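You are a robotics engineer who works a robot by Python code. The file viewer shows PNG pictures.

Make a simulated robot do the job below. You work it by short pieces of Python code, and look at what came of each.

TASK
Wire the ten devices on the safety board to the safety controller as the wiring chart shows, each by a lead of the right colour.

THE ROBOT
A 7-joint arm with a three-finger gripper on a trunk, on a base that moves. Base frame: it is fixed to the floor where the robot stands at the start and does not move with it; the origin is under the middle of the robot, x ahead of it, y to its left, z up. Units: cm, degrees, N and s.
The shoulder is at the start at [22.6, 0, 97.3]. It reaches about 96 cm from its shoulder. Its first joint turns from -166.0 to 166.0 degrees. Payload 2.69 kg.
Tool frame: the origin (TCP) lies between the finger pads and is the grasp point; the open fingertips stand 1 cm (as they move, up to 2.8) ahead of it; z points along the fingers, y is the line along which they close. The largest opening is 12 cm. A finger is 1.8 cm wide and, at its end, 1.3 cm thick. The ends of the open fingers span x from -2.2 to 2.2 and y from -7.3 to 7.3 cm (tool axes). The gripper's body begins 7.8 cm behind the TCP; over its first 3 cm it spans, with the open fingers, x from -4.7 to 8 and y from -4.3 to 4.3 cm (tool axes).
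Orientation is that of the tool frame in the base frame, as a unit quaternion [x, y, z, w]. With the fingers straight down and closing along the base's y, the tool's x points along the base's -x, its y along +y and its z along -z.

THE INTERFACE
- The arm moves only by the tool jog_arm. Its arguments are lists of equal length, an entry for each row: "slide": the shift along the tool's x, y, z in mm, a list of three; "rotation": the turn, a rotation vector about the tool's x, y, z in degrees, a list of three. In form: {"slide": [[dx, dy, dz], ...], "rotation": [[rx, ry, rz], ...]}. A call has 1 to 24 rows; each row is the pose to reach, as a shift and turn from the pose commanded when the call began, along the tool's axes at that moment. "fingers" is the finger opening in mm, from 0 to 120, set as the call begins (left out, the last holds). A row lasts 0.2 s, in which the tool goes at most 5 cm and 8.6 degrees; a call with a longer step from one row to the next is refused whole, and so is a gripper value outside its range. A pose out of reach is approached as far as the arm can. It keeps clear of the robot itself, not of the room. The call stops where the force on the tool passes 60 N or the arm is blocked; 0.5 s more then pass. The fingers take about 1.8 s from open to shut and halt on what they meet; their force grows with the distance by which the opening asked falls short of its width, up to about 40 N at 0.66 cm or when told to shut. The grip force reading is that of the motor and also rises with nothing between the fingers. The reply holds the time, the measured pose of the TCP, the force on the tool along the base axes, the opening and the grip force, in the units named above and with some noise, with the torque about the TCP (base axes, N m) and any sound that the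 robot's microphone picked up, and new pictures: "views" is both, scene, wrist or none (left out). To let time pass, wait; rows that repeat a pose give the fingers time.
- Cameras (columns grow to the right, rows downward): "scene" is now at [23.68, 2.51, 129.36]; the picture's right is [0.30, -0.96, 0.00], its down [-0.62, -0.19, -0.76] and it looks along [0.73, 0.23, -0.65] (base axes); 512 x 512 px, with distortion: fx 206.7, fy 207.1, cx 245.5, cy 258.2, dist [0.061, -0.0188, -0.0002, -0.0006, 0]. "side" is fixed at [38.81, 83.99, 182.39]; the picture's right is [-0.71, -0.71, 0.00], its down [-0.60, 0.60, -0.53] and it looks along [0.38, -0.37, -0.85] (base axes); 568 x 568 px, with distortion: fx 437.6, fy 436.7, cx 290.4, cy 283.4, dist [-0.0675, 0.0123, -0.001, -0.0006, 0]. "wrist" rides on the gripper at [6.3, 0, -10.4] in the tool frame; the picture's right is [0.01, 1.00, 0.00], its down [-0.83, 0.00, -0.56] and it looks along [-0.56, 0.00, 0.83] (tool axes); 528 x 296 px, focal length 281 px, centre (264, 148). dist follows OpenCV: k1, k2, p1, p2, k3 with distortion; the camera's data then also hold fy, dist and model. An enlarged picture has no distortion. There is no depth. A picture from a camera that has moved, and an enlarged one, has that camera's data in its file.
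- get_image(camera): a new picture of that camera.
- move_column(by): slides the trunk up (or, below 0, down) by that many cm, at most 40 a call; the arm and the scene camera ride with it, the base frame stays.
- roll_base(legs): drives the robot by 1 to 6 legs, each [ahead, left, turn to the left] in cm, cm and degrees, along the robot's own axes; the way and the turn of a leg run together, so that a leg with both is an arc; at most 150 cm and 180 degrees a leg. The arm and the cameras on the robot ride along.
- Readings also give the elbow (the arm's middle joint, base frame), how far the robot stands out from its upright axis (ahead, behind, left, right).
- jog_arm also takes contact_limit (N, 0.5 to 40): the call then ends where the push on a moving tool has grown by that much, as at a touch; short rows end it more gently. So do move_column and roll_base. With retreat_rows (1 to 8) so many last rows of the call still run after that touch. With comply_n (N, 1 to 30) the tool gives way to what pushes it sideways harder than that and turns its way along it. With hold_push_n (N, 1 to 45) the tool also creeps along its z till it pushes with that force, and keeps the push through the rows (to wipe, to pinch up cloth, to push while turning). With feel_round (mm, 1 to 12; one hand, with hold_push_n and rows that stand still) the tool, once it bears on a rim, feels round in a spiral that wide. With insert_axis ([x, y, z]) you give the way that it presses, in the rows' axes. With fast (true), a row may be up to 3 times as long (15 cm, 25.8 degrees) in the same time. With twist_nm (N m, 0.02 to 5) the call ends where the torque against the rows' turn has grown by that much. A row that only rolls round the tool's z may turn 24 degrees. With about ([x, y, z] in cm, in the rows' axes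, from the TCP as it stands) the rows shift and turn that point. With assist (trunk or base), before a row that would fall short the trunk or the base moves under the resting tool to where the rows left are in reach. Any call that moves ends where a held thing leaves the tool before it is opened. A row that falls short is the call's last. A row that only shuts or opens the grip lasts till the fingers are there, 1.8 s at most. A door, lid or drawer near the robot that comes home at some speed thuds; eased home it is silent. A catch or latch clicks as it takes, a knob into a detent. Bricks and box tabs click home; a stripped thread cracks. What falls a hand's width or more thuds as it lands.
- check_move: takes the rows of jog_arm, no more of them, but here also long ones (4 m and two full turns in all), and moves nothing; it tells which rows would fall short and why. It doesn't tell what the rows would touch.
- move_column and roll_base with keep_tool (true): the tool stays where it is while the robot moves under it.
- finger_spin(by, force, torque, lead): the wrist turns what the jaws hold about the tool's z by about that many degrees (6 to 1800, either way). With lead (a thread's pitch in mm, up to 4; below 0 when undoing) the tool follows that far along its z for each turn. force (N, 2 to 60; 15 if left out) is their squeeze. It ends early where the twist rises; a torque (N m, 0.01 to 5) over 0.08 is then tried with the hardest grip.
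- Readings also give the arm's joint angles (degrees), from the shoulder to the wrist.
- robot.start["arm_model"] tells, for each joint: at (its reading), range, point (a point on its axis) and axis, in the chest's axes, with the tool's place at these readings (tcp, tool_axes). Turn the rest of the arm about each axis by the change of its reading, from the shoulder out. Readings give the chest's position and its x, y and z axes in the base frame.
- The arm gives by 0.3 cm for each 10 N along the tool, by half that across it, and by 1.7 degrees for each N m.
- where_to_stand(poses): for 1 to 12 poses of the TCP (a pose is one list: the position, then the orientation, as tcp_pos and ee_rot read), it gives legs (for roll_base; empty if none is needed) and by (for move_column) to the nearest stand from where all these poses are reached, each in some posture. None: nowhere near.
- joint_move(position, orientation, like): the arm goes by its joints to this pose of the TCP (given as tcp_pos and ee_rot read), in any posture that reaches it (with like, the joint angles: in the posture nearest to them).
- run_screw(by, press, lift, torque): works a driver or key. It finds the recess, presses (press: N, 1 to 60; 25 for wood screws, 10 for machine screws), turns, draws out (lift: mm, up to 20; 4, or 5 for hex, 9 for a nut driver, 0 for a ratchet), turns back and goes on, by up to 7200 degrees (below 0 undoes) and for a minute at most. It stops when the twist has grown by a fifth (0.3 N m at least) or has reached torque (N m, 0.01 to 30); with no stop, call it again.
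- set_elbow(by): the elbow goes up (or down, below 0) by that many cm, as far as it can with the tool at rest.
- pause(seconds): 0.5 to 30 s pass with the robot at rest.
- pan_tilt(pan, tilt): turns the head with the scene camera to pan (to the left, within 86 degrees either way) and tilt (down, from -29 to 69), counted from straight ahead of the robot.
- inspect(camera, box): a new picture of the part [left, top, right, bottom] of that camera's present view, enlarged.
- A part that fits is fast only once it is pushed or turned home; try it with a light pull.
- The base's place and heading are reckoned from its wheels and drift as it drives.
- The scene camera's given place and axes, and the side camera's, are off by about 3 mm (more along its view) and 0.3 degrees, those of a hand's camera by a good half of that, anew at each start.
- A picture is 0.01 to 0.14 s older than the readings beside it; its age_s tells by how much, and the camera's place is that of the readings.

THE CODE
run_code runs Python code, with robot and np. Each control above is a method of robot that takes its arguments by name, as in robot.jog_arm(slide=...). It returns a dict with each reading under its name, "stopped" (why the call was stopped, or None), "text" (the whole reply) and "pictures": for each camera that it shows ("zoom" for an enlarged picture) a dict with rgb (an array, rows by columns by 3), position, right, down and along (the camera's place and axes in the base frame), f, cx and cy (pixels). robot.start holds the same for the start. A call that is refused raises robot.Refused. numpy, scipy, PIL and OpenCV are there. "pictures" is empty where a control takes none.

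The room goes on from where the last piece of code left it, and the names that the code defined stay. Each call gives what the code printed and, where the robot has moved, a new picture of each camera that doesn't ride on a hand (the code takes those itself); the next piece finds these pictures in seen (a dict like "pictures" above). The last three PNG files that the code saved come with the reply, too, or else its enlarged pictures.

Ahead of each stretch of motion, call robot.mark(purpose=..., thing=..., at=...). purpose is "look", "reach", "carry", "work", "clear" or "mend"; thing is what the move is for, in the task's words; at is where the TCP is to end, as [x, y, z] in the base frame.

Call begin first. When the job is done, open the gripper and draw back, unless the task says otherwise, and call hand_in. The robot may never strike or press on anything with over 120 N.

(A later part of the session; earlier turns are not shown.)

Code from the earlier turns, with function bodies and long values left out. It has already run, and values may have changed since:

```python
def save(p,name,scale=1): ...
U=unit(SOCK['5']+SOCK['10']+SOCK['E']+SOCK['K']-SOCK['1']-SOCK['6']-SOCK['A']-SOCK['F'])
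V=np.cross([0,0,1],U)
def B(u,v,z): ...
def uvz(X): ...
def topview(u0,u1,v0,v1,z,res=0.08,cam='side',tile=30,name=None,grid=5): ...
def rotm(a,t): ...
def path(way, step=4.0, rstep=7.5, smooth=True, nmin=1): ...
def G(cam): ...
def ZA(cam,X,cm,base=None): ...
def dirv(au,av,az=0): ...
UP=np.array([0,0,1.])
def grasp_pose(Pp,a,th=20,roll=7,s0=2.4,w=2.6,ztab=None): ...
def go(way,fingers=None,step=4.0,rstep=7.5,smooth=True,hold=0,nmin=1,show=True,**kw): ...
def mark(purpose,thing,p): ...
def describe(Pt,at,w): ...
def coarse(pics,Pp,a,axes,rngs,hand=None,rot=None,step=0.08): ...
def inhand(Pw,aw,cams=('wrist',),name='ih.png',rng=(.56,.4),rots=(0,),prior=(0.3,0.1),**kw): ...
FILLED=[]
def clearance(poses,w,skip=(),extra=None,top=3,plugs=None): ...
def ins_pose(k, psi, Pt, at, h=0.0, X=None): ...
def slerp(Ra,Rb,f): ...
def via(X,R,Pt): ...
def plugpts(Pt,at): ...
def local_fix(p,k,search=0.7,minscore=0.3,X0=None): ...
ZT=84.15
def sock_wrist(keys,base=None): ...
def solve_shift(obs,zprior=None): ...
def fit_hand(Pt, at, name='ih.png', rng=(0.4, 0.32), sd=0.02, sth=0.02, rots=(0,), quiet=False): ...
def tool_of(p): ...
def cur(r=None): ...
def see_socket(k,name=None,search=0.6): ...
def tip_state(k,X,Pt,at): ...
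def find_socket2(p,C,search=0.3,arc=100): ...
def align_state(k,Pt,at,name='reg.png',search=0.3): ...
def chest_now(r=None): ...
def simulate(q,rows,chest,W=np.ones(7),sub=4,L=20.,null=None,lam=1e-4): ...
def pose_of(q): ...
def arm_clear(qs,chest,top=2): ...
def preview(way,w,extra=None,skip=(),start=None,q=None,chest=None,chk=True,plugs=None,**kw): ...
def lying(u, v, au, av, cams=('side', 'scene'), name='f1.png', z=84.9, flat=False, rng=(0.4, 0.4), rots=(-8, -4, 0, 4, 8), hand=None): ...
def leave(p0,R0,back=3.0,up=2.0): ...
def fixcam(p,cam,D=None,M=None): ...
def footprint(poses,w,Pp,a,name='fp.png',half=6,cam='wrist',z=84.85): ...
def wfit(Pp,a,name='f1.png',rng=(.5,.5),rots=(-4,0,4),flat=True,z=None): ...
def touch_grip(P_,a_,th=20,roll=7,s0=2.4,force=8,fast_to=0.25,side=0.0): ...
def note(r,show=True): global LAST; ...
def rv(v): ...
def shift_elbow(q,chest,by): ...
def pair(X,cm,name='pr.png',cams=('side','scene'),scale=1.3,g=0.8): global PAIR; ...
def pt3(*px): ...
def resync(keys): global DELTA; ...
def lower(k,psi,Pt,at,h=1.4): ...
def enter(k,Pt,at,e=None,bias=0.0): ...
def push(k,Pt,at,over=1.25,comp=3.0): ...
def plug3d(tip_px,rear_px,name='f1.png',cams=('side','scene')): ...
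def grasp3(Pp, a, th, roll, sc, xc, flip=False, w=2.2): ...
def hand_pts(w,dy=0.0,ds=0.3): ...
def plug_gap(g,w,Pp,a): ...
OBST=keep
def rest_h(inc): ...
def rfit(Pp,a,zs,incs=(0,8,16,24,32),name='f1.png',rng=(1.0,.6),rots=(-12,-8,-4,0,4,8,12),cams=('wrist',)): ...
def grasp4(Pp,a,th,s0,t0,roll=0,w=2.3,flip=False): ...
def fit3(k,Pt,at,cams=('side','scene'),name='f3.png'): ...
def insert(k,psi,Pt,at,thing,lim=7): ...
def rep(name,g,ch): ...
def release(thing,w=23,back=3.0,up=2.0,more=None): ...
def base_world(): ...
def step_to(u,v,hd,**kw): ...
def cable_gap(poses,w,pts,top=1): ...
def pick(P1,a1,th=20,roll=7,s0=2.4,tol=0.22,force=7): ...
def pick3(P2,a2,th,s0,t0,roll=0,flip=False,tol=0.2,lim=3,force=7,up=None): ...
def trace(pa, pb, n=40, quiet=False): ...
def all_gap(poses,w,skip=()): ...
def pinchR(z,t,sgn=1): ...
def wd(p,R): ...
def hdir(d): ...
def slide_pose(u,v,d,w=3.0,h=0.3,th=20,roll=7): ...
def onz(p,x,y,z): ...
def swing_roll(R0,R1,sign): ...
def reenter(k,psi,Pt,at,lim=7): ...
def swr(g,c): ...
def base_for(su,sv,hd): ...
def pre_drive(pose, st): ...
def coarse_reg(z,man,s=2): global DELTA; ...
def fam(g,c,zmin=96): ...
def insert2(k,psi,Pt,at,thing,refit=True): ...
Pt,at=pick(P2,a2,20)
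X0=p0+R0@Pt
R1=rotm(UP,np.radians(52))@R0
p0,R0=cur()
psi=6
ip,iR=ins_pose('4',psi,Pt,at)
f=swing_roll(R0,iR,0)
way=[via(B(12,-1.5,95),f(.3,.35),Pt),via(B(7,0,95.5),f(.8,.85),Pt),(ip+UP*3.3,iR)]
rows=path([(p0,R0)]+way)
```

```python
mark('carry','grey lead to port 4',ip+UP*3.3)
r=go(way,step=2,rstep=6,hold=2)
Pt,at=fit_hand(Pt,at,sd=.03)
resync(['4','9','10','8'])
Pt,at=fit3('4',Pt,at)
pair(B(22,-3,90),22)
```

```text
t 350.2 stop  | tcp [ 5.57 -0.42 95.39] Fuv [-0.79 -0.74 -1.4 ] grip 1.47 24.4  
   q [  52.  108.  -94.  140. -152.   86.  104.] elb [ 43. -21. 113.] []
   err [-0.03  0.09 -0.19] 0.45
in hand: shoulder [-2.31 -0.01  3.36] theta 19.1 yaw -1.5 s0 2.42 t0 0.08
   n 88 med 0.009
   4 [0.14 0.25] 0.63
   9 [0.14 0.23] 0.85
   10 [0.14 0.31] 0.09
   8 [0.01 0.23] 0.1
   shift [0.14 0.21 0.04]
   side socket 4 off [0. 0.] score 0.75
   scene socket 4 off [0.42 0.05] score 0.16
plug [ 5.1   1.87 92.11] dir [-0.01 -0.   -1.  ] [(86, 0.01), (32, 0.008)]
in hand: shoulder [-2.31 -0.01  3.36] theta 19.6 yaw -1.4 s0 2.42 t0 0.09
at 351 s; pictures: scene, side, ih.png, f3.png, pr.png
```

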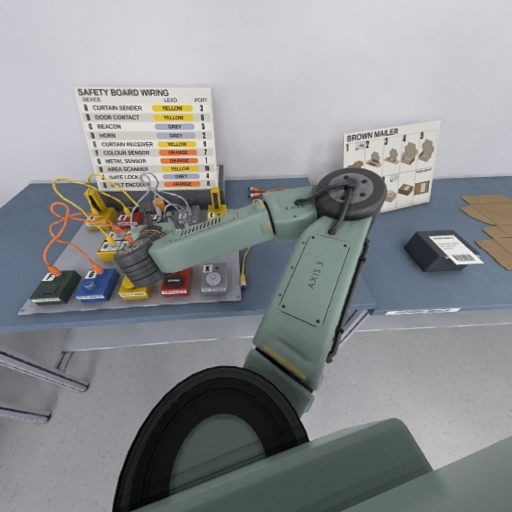

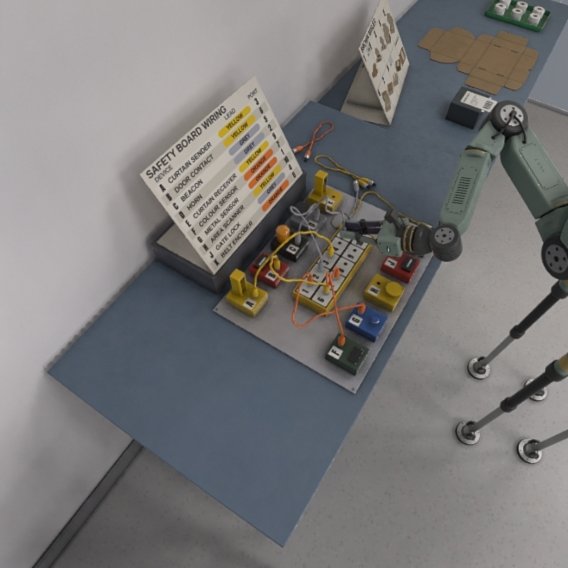

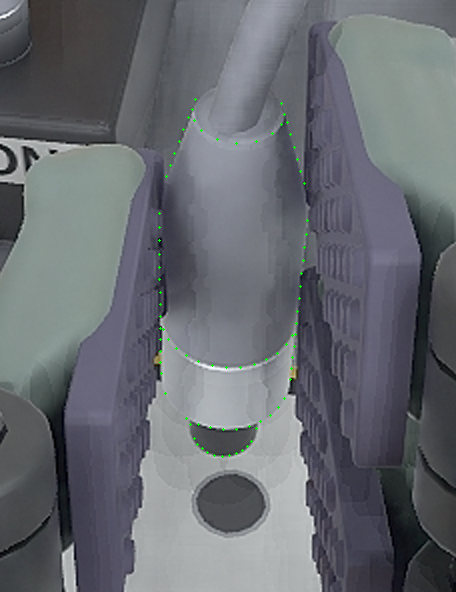

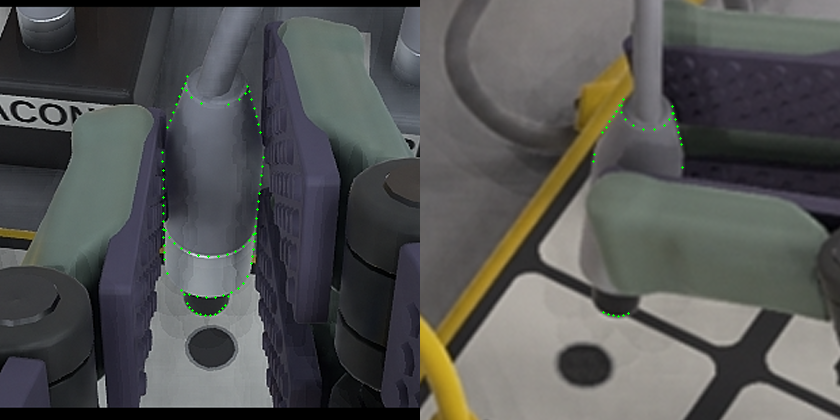

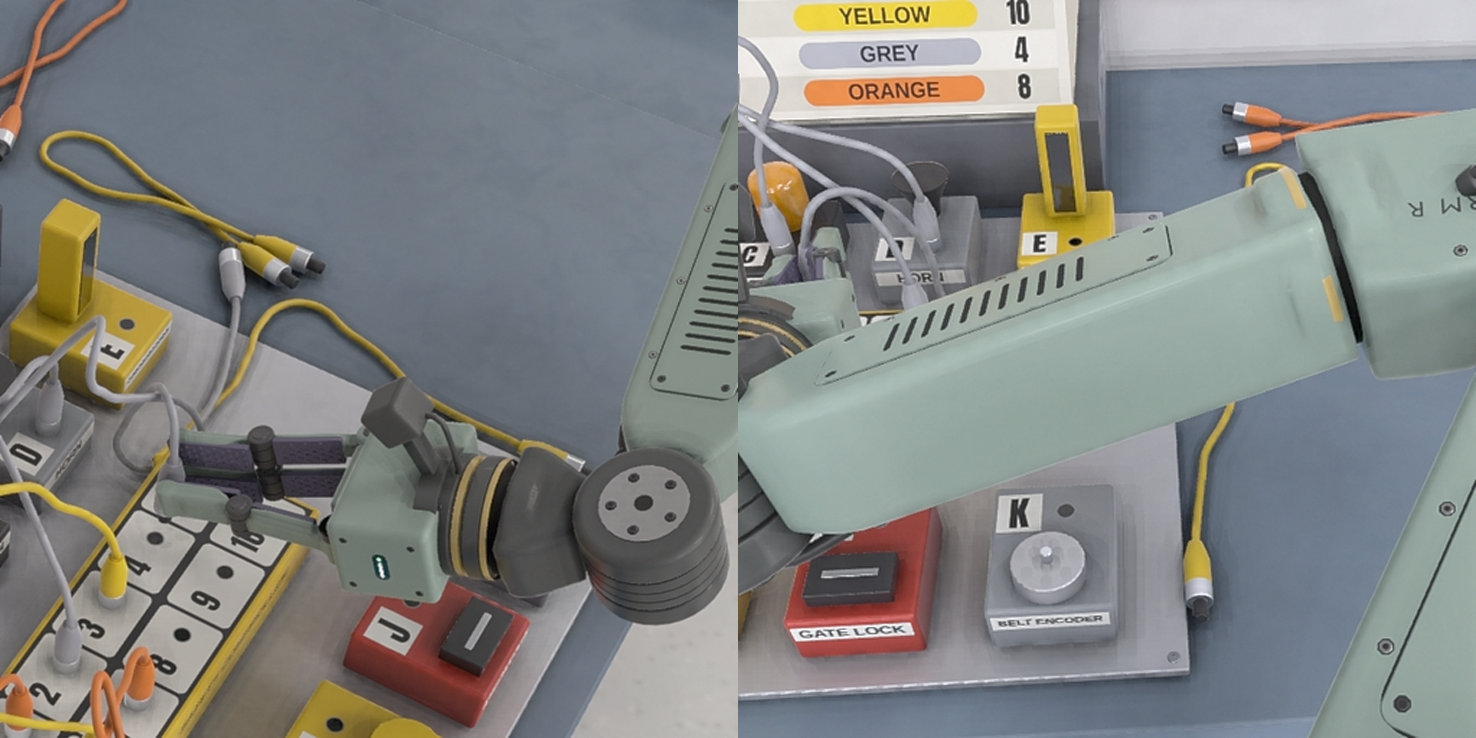

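```python
ok=insert2('4',psi,Pt,at,'grey lead into port 4'); print(ok,FILLED)
pair(B(14,4,90),12); save(G('wrist'),'w.png',2)
```

```text
tip - socket [0.07 0.04 0.49]
t 354.2 stop stopped in row 10: the force on the tool changed by as much as was ask | tcp [ 5.34 -0.08 92.59] Fuv [3.05 0.71 0.9 ] grip 1.47 23.8  
   q [  50.  106.  -99.  139. -157.   87.  106.] elb [ 42. -20. 111.] []
   shoulder - socket [-0.08  0.02  0.52]
t 356.7 stop  | tcp [ 5.5   0.01 92.01] Fuv [0.75 0.54 0.6 ] grip 1.47 39.6 HEARD snap 
   q [  50.  105.  -99.  139. -157.   87.  105.] elb [ 42. -20. 110.] []
   shoulder - socket [-0.13  0.06 -0.02] lean [ 0.07 -0.08]
True ['A', 'C', '5', '2', 'D', '1', 'G', 'B', '6', '3', '7', 'F', '4']
at 358 s; pictures: scene, side, pr.png, w.png
```

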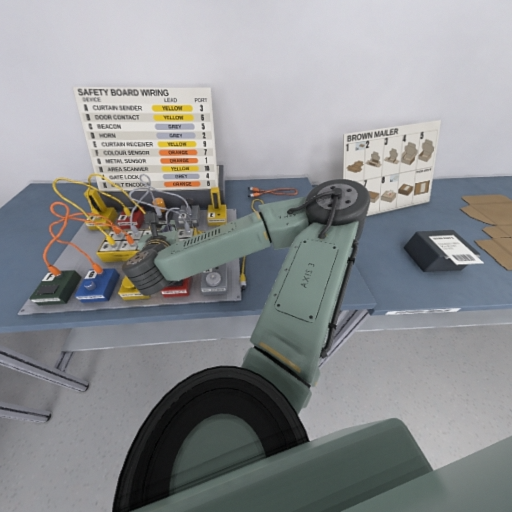

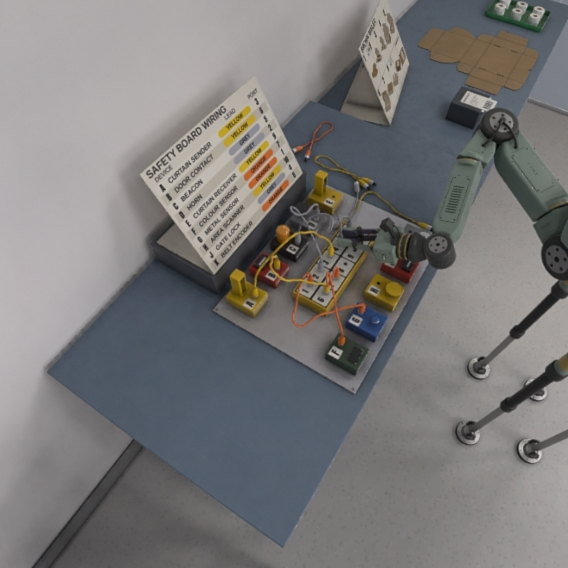

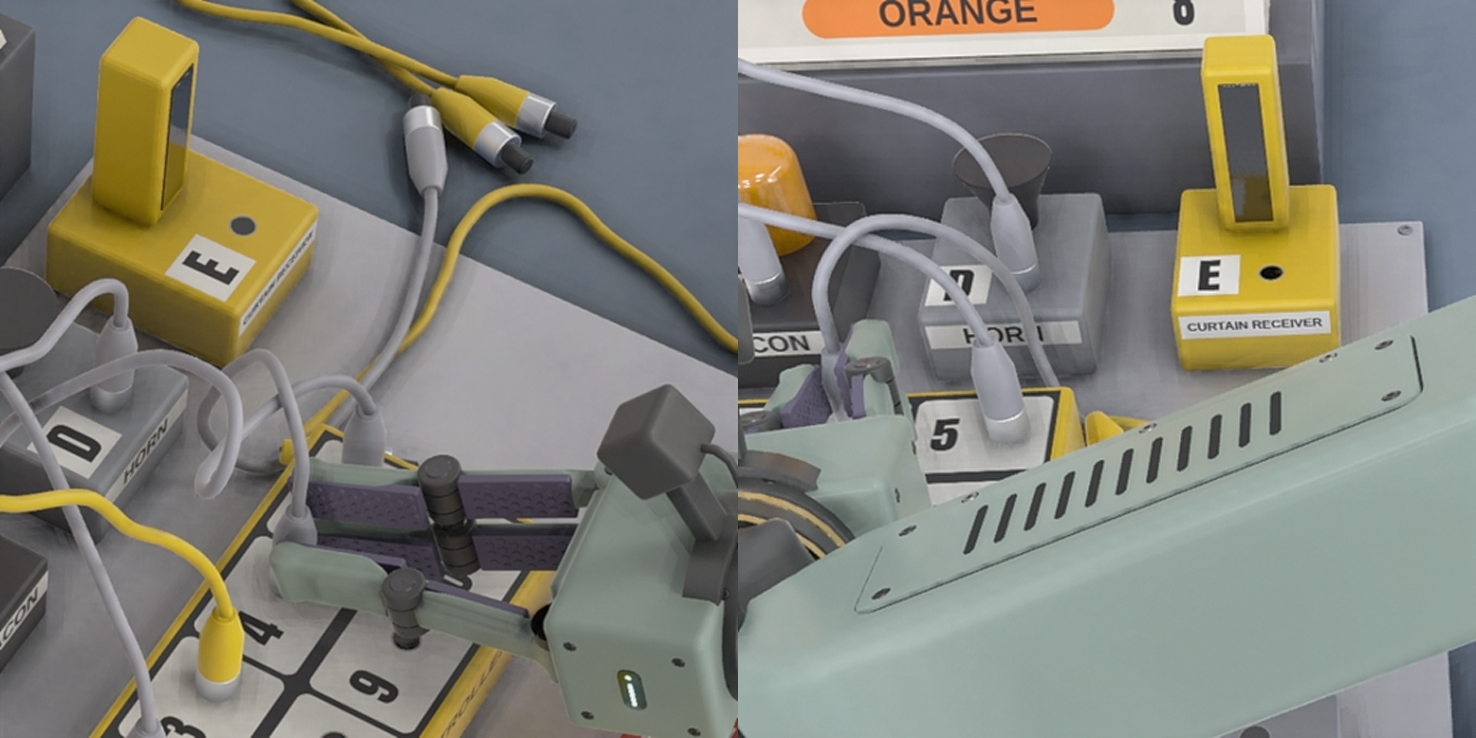

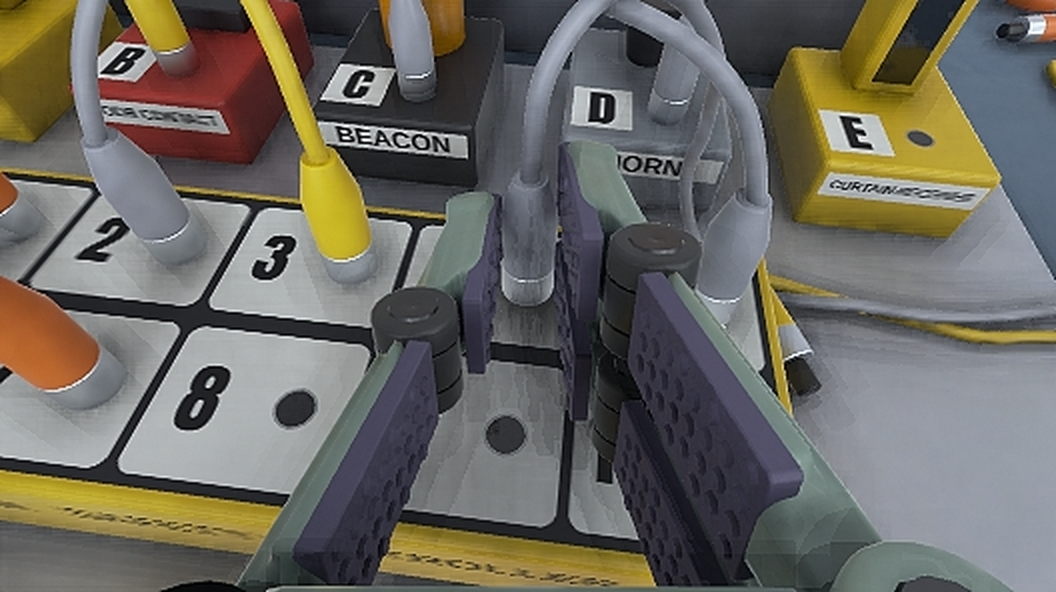

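```python
Pyb,ayb=lying(26.7,-16.6,0,-1,rng=(1.2,.8),rots=(-12,-8,-4,0,4,8,12))
ch=chest_now(); g=grasp_pose(Pyb,ayb,20,7,2.4,2.4,ZT); print(fam(g,ch)); print(clearance([(g[0]+UP*0.7,g[1])],2.4))
save(ZA('wrist',B(15,4,85.5),7),'w.png',2); save(ZA('side',B(17,5,85.5),7),'z.png',1.4)
```

```text
plug [ 26.58 -16.42  84.92] dir [ 0.01 -1.   -0.01] [(85, 0.012), (94, 0.006)]
[(60, [68, 120, 113, -54, 90, 48]), (70, [69, 112, 113, -59, 97, 53]), (80, [69, 104, 113, -64, 104, 57]), (90, [68, 95, 113, -68, 112, 61])]
[('board', 0.08), ('table', 0.7), ('devK', 0.94)]
at 358 s; pictures: f1.png, w.png, z.png
```

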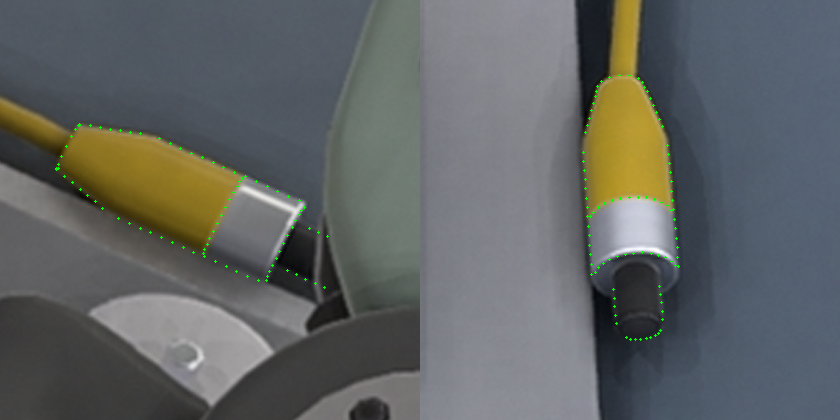

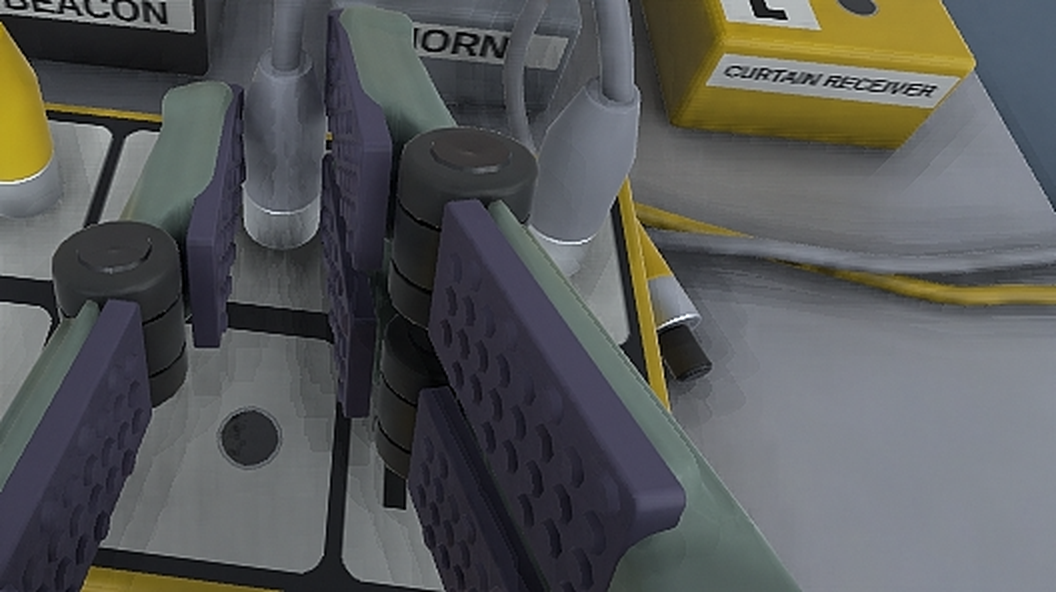

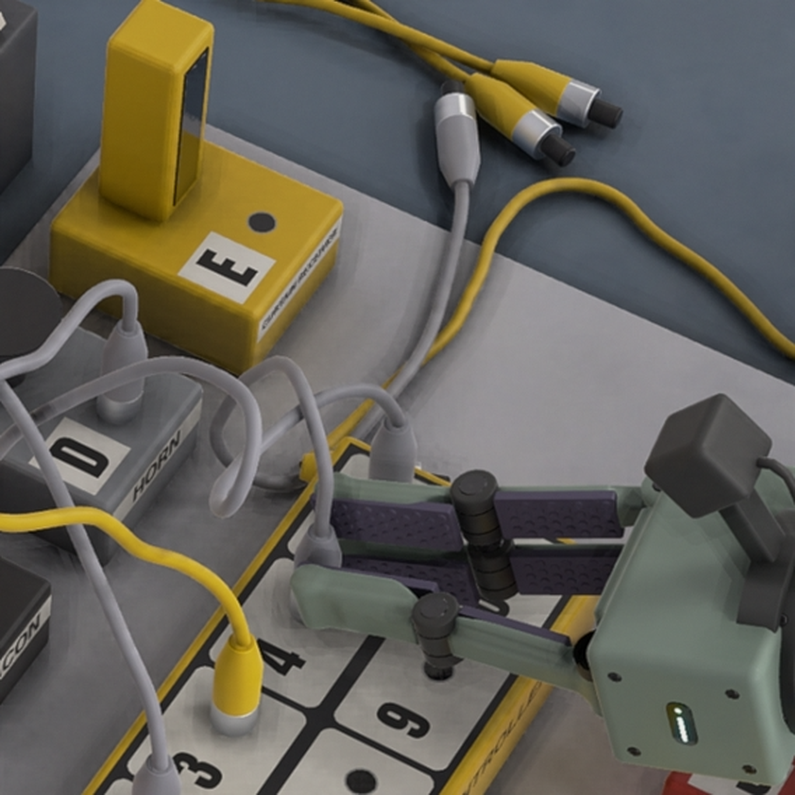

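```python
g=grasp_pose(Pyb,ayb,20,3,2.4,2.4,ZT)
p0,R0=cur(); lv=leave(p0,R0,3.5,2.5); f=swing_roll(R0,g[1],0)
way=[lv[0],(lv[1][0],f(.08,.05)),(B(12,-8,99),f(.5,.45)),(B(22,-12,97),f(.92,.9)),(g[0]+UP*3.6,g[1])]
o=preview(way,2.4,skip=('plug4','ctrl'))
```

```text
swing 90 roll 7
 hand [('devK', 1.98), ('plug5', 2.68), ('fK', 2.93)] arm [('fJ', 11.1), ('devJ', 11.8)] 
 q end [ 70.  97. -77. 111. -63. 113.  59.] elbow [ 52. -28. 107.] lowest [ 52. -28. 107.] q1max 70.0 q4max 142.0 q6 86.0 113.0 maxstep 14.0 miss 0.01
14 every row is in reach
at 358 s; pictures: scene, side
```

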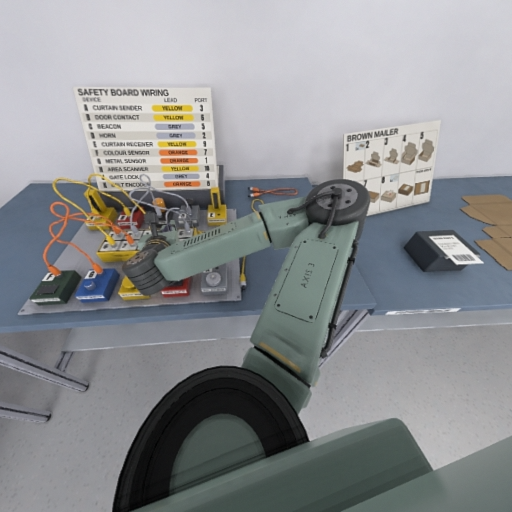

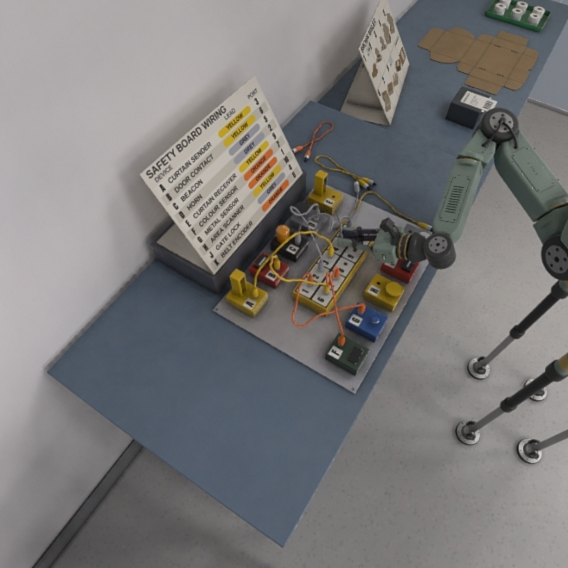

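```python
release('grey lead in port 4',24,3.5,2.5)
mark('reach','yellow lead for device E and port 9',g[0])
r=go(way,step=3.5,hold=1)
pair(B(15,4,87),7); save(G('wrist'),'w.png',2)
```

```text
t 362.0 stop  | tcp [ 26.65 -12.94  91.1 ] Fuv [-0.46 -0.2  -0.3 ] grip 2.37 0.1  
   q [ 72. 106. -83. 111. -58. 105.  54.] elb [ 51. -30. 112.] []
   err [ 0.16  0.12 -0.16] 0.39
at 362 s; pictures: scene, side, pr.png, w.png
```

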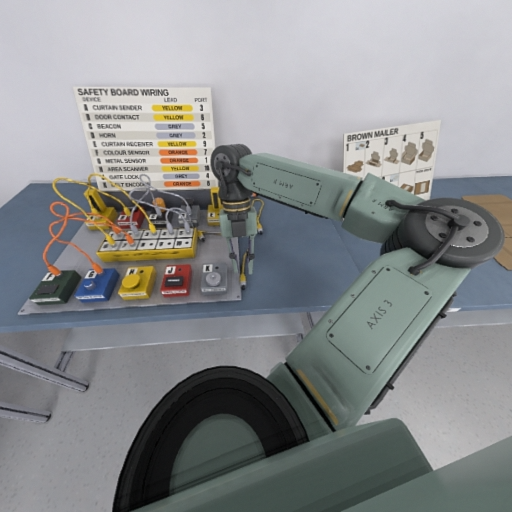

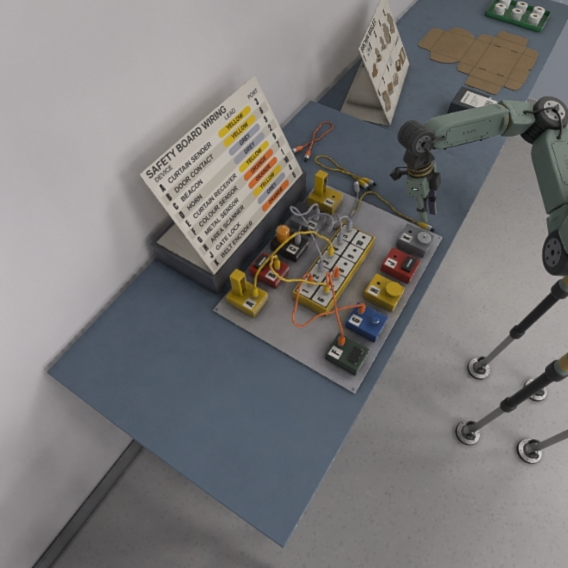

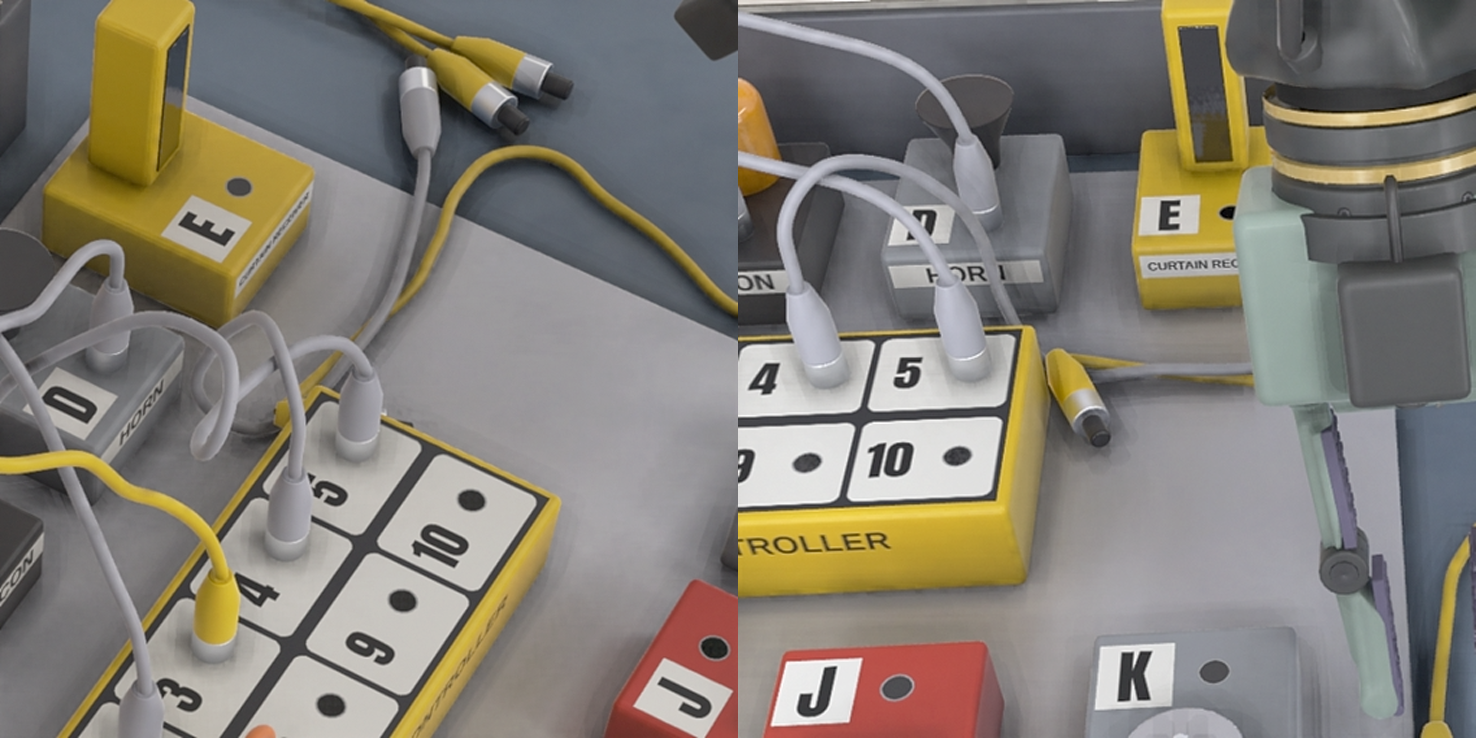

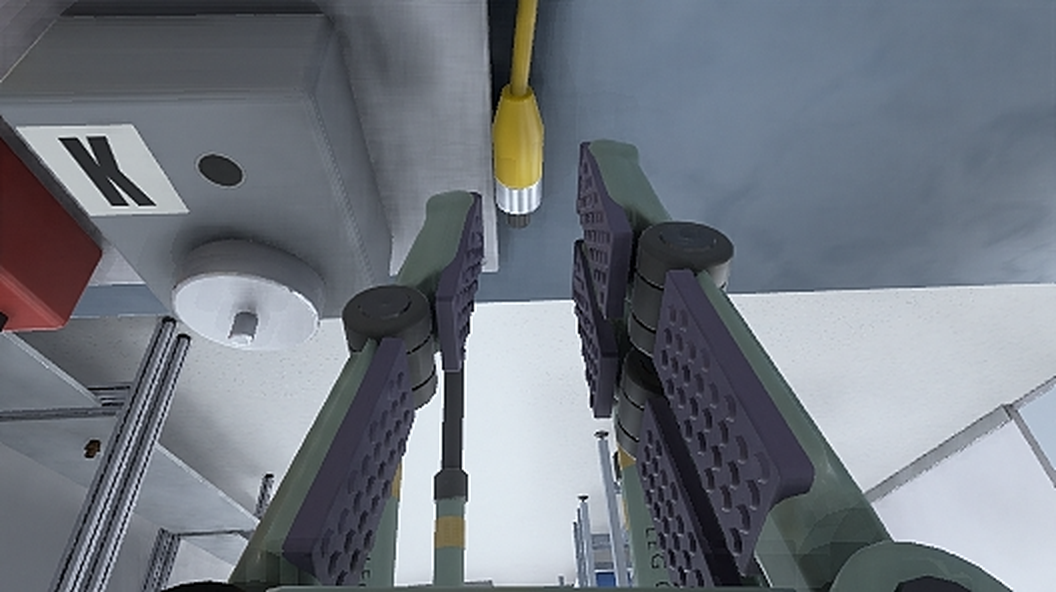

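```python
P1,a1=wfit(Pyb,ayb); g=grasp_pose(P1,a1,20,5,2.4,2.4); yv=np.cross(UP,a1)
way=[(g[0]+UP*1.7,g[1]),(g[0]+UP*0.62,g[1]),(g[0]+UP*0.6+yv*3.0,g[1])]
print(clearance(way,2.4))
r=go(way,step=0.6,smooth=False,contact_limit=5)
P2,a2=wfit(P1+yv*2.55,a1,rng=(.8,.8),rots=(-12,-8,-4,0,4,8,12,16)); hp,hR=cur(); describe(hR.T@(P2-hp),hR.T@a2,2.4); save(G('wrist'),'w.png',2)
```

```text
plug [ 26.62 -16.39  84.93] dir [ 0.01 -1.    0.  ] [(92, 0.007)]
[('board', 0.15), ('table', 0.63), ('devK', 1.13)]
t 364.9 stop  | tcp [ 29.35 -13.3   87.74] Fuv [ 0.25 -0.68  0.5 ] grip 2.37 0.0  
   q [ 75. 105. -87. 113. -63. 103.  51.] elb [ 53. -31. 111.] []
   err [-0.31 -0.14  0.38] 0.24
plug [ 29.35 -16.46  84.95] dir [ 0.08 -1.   -0.  ] [(92, 0.007)]
in hand: shoulder [-1.86 -0.16  3.63] theta 20.4 yaw 4.4 s0 2.04 t0 -0.22
at 365 s; pictures: scene, side, f1.png, w.png
```

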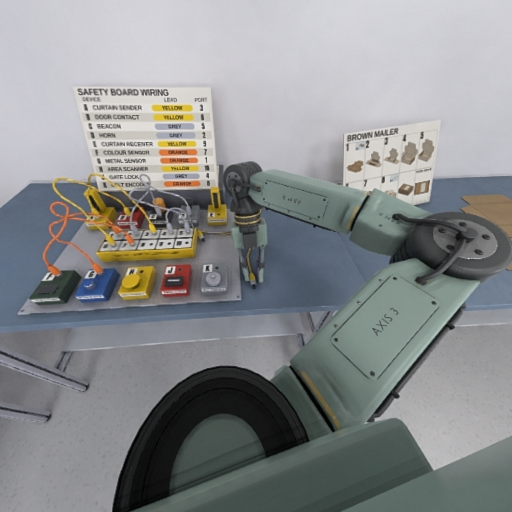

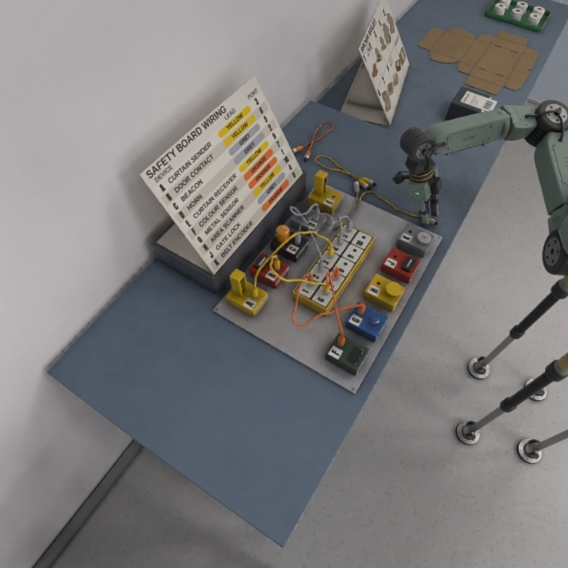

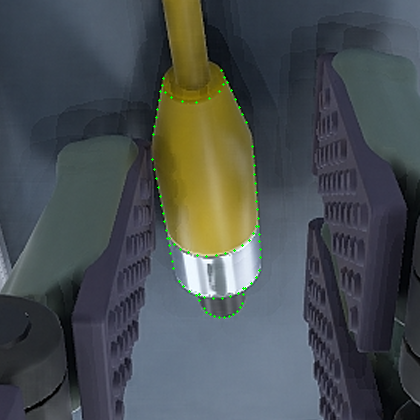

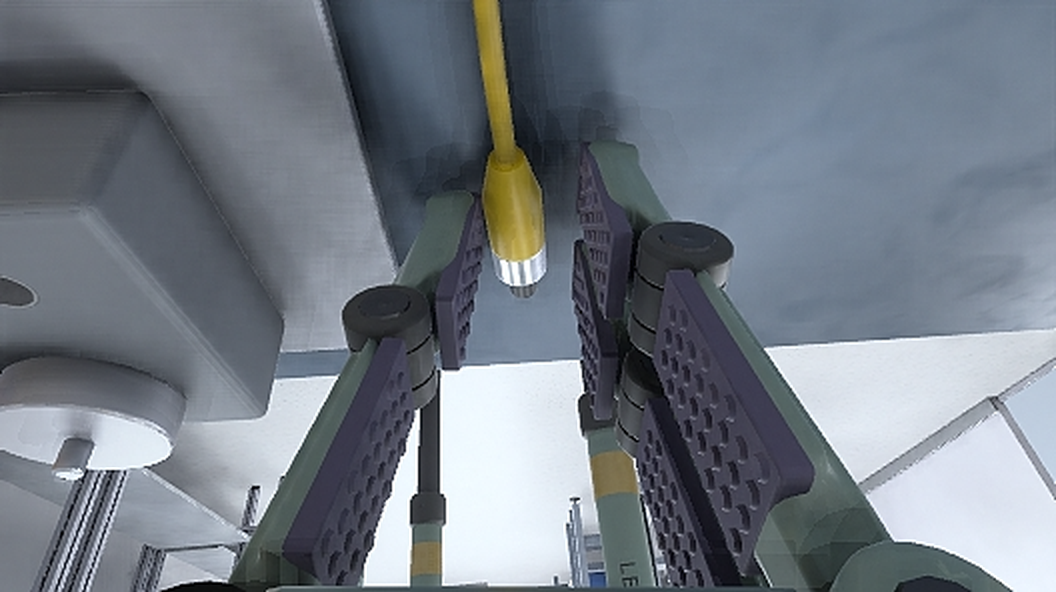

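```python
Pt,at=pick(P2,a2,20)
pair(B(24,-2,87),16)
```

```text
touch: True at [-0.22 -0.01  0.01] F [-0.8, -0.2, 0.0]
plug [ 29.4  -16.31  85.  ] dir [ 0.09 -1.   -0.  ] [(90, 0.007)]
in hand: shoulder [-2.36  0.07  3.44] theta 20.3 yaw 0.2 s0 2.47 t0 0.13
t 368.2 stop  | tcp [ 28.89 -12.89  87.39] Fuv [ 0.46 -0.21  0.9 ] grip 1.51 26.8  
   q [ 72. 105. -88. 113. -65. 104.  49.] elb [ 52. -29. 111.] []
in hand: shoulder [-2.36  0.06  3.44] theta 20.3 yaw -0.3 s0 2.49 t0 0.06
   n 90 med 0.01
at 368 s; pictures: scene, side, ih.png, pr.png
```

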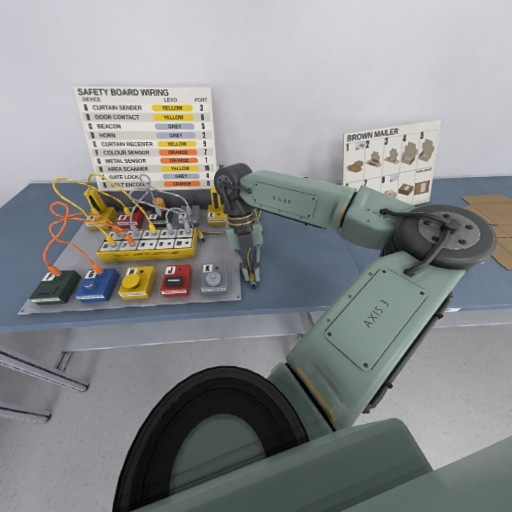

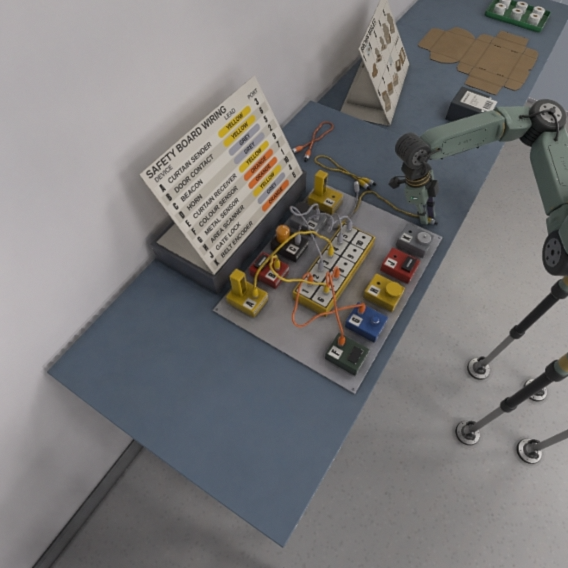

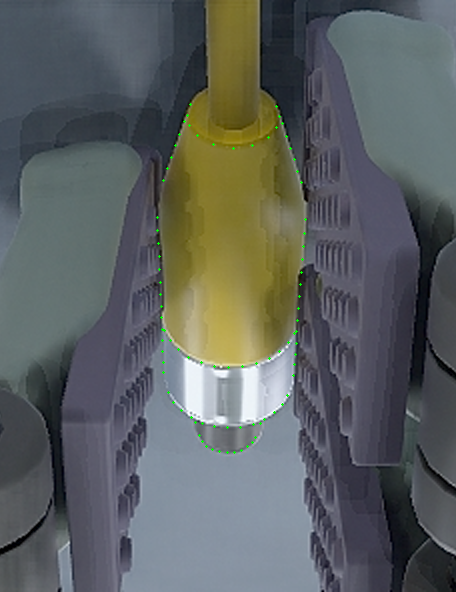

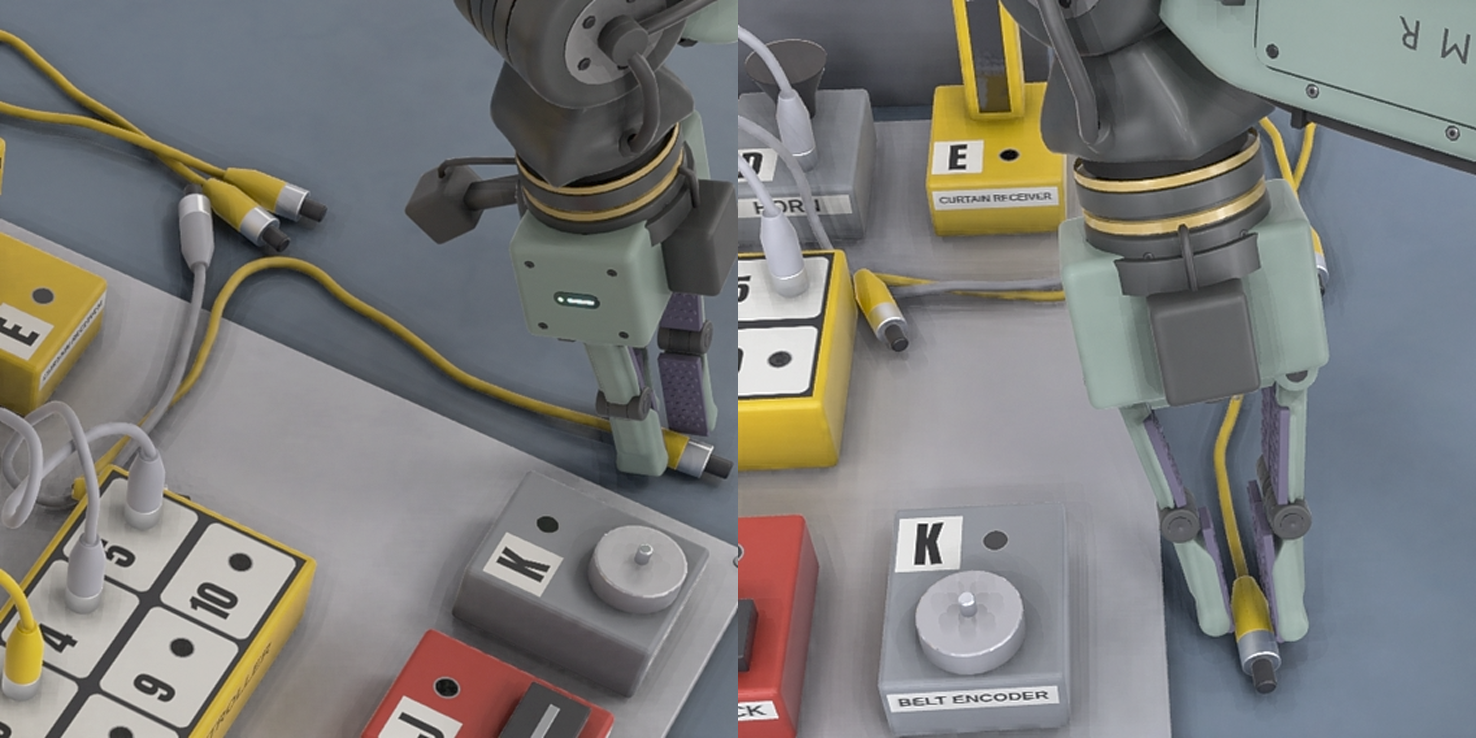

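```python
p0,R0=cur(); R1=rotm(UP,np.radians(25))@R0
way=[(p0+UP*1.5+U*1,R0),via(B(40,-19,89),slerp(R0,R1,.4),Pt),via(B(53,-20.5,92),R1,Pt)]
preview(way,1.5,skip=('table',))
mark('carry','yellow lead for device E: draw it out from under the grey lead',way[-1][0])
r=go(way,step=2.0)
topview(8,62,-26,22,84.9,res=0.06,name='tv.png'); pair(B(26,2,87),14)
```

```text
hand [('board', 3.9), ('devK', 6.43), ('fK', 7.66)] arm [('devK', 19.6), ('fK', 20.3)] 
 q end [100. 106. -78. 112. -79. 115.  -4.] elbow [ 58. -45. 112.] lowest [ 58. -45. 112.] q1max 100.0 q4max 116.0 q6 107.0 115.0 maxstep 10.0 miss 0.00
7 every row is in reach
t 371.2 stop  | tcp [ 51.41 -17.84  94.54] Fuv [-0.    0.41  0.8 ] grip 1.51 26.1  
   q [101. 112. -81. 112. -76. 108.  -6.] elb [ 56. -46. 116.] []
   err [-0.34  0.16 -0.17] 0.39
at 373 s; pictures: scene, side, tv.png, pr.png
```

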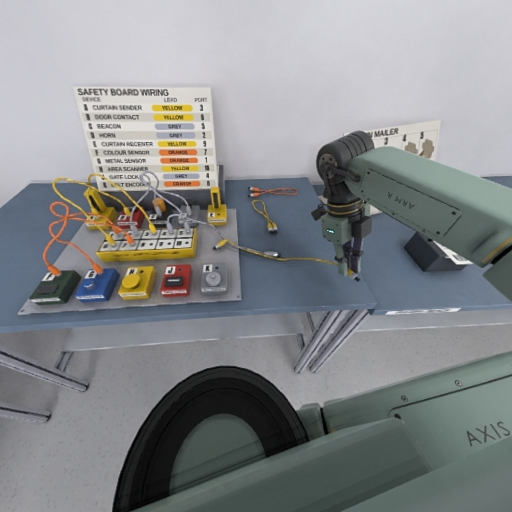

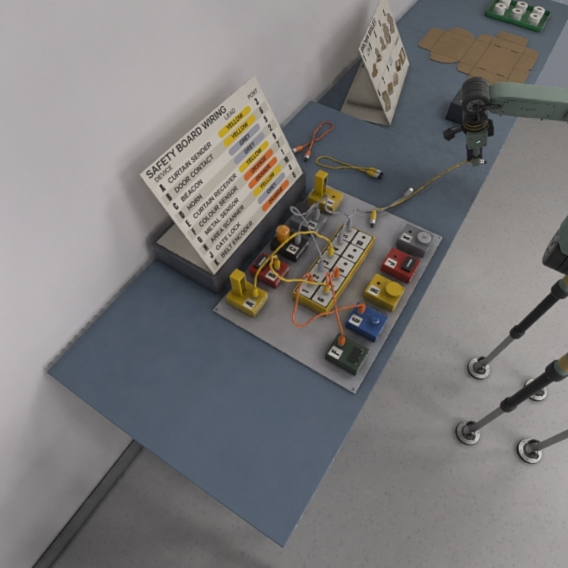

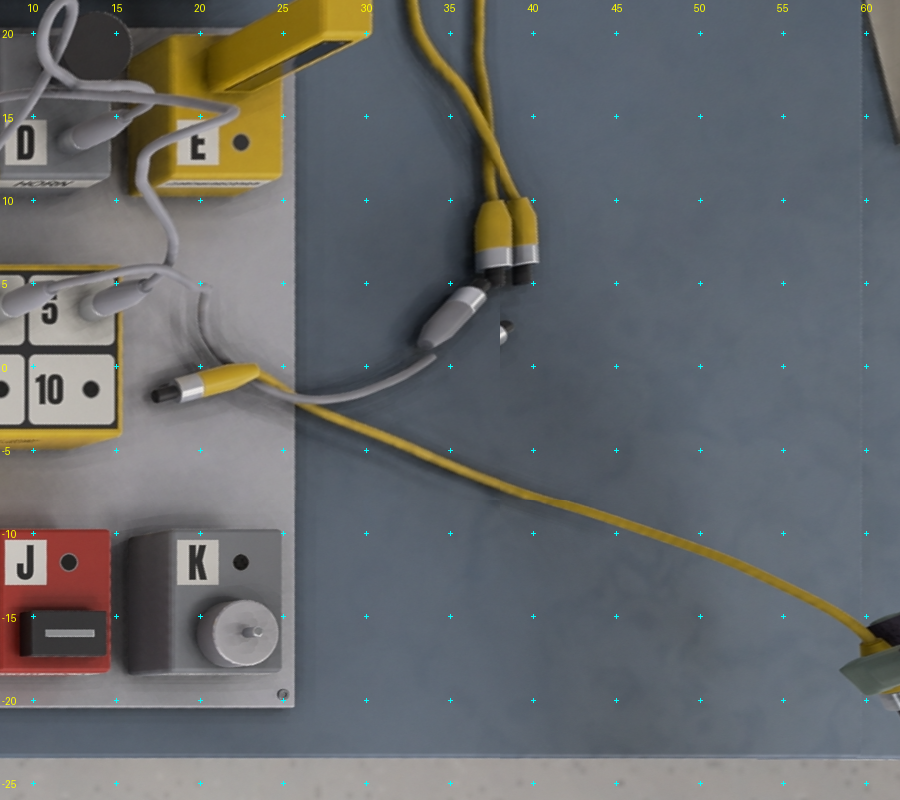

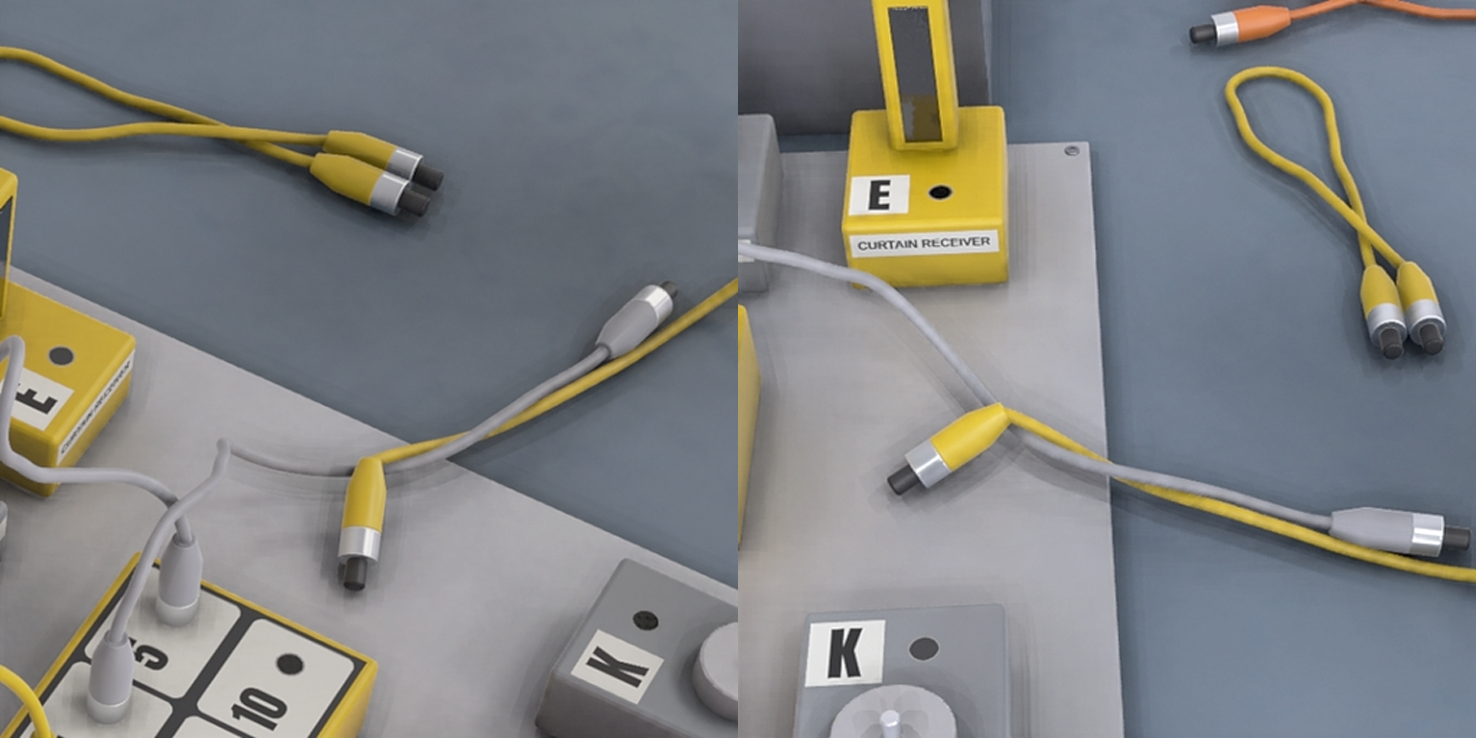

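```python
p0,R0=cur(); R1=rotm(dirv(-.4,-.9),np.radians(-0))@rotm(UP,np.radians(20))@R0
for tgt in [(64,-21,98),(63,-20,103)]:
    way=[via(B(*tgt),R1,Pt)]; preview(way,1.5)
print(pt3.__name__, uvz(onz(seen['side'],455,121,84.15)), uvz(onz(seen['side'],475,128,84.15)), uvz(onz(seen['side'],447,118,84.15)))
```

```text
hand [('table', 9.28), ('board', 26.65), ('devK', 27.9)] arm [('table', 25.0), ('board', 27.0)] 
 q end [110. 112. -75. 104. -84. 108. -42.] elbow [ 56. -51. 116.] lowest [ 57. -48. 116.] q1max 110.0 q4max 110.0 q6 108.0 109.0 maxstep 12.0 miss 0.00
3 every row is in reach
 hand [('table', 10.06), ('board', 26.53), ('devK', 27.57)] arm [('table', 25.0), ('board', 27.0)] 
 q end [107. 116. -72.  99. -81. 112. -44.] elbow [ 55. -50. 118.] lowest [ 56. -48. 116.] q1max 107.0 q4max 110.0 q6 110.0 112.0 maxstep 10.0 miss 0.00
4 would fall short: row 4 (row 4: the arm would meet the robot's body; short by 1.6 cm and 2.0 degrees; another posture of the arm reaches the last pose; with assist the robot looks for a place from which the rows are in reach)
pt3 [77.98 -5.31 84.15] [ 78.28 -12.63  84.15] [77.98 -2.3  84.15]
at 373 s; pictures: scene, side
```

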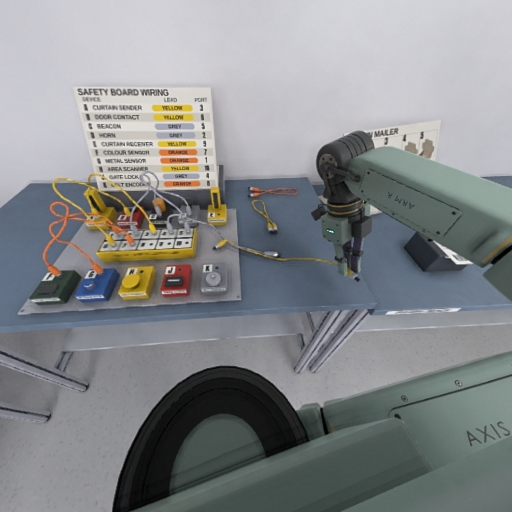

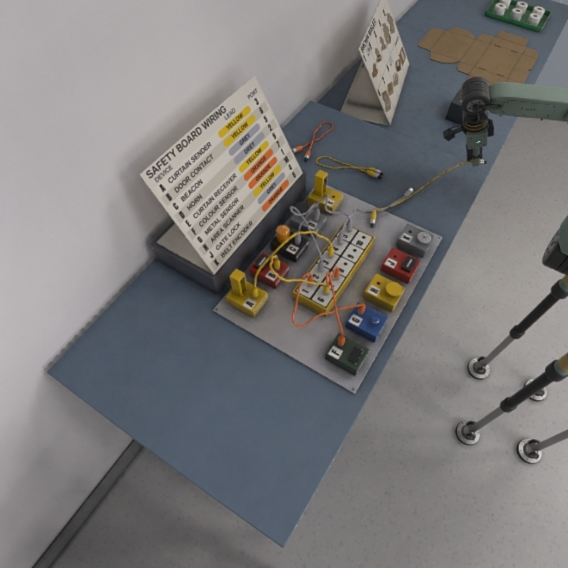

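```python
OBST['box']=('b',(77,-15,84),(92,3,95)); OBST['card']=('b',(60,13,84),(95,32,115))
way=[via(B(68.5,-18.5,94),R1,Pt)]; o=preview(way,1.5)
r=go(way,step=2.0,hold=3)
pair(B(32,-3,87),16)
```

```text
hand [('box', 7.76), ('table', 7.81), ('card', 21.59)] arm [('card', 21.9), ('table', 25.0)] 
 q end [106. 110. -82.  97. -89. 104. -47.] elbow [ 57. -49. 114.] lowest [ 57. -49. 114.] q1max 106.0 q4max 109.0 q6 104.0 108.0 maxstep 10.0 miss 0.00
4 every row is in reach
t 375.0 stop  | tcp [ 65.94 -16.46  96.01] Fuv [-1.07  0.67  0.  ] grip 1.51 25.0  
   q [106. 110. -83.  97. -89. 103. -47.] elb [ 57. -50. 114.] []
   err [-0.11  0.03  0.44] 0.35
at 376 s; pictures: scene, side, pr.png
```

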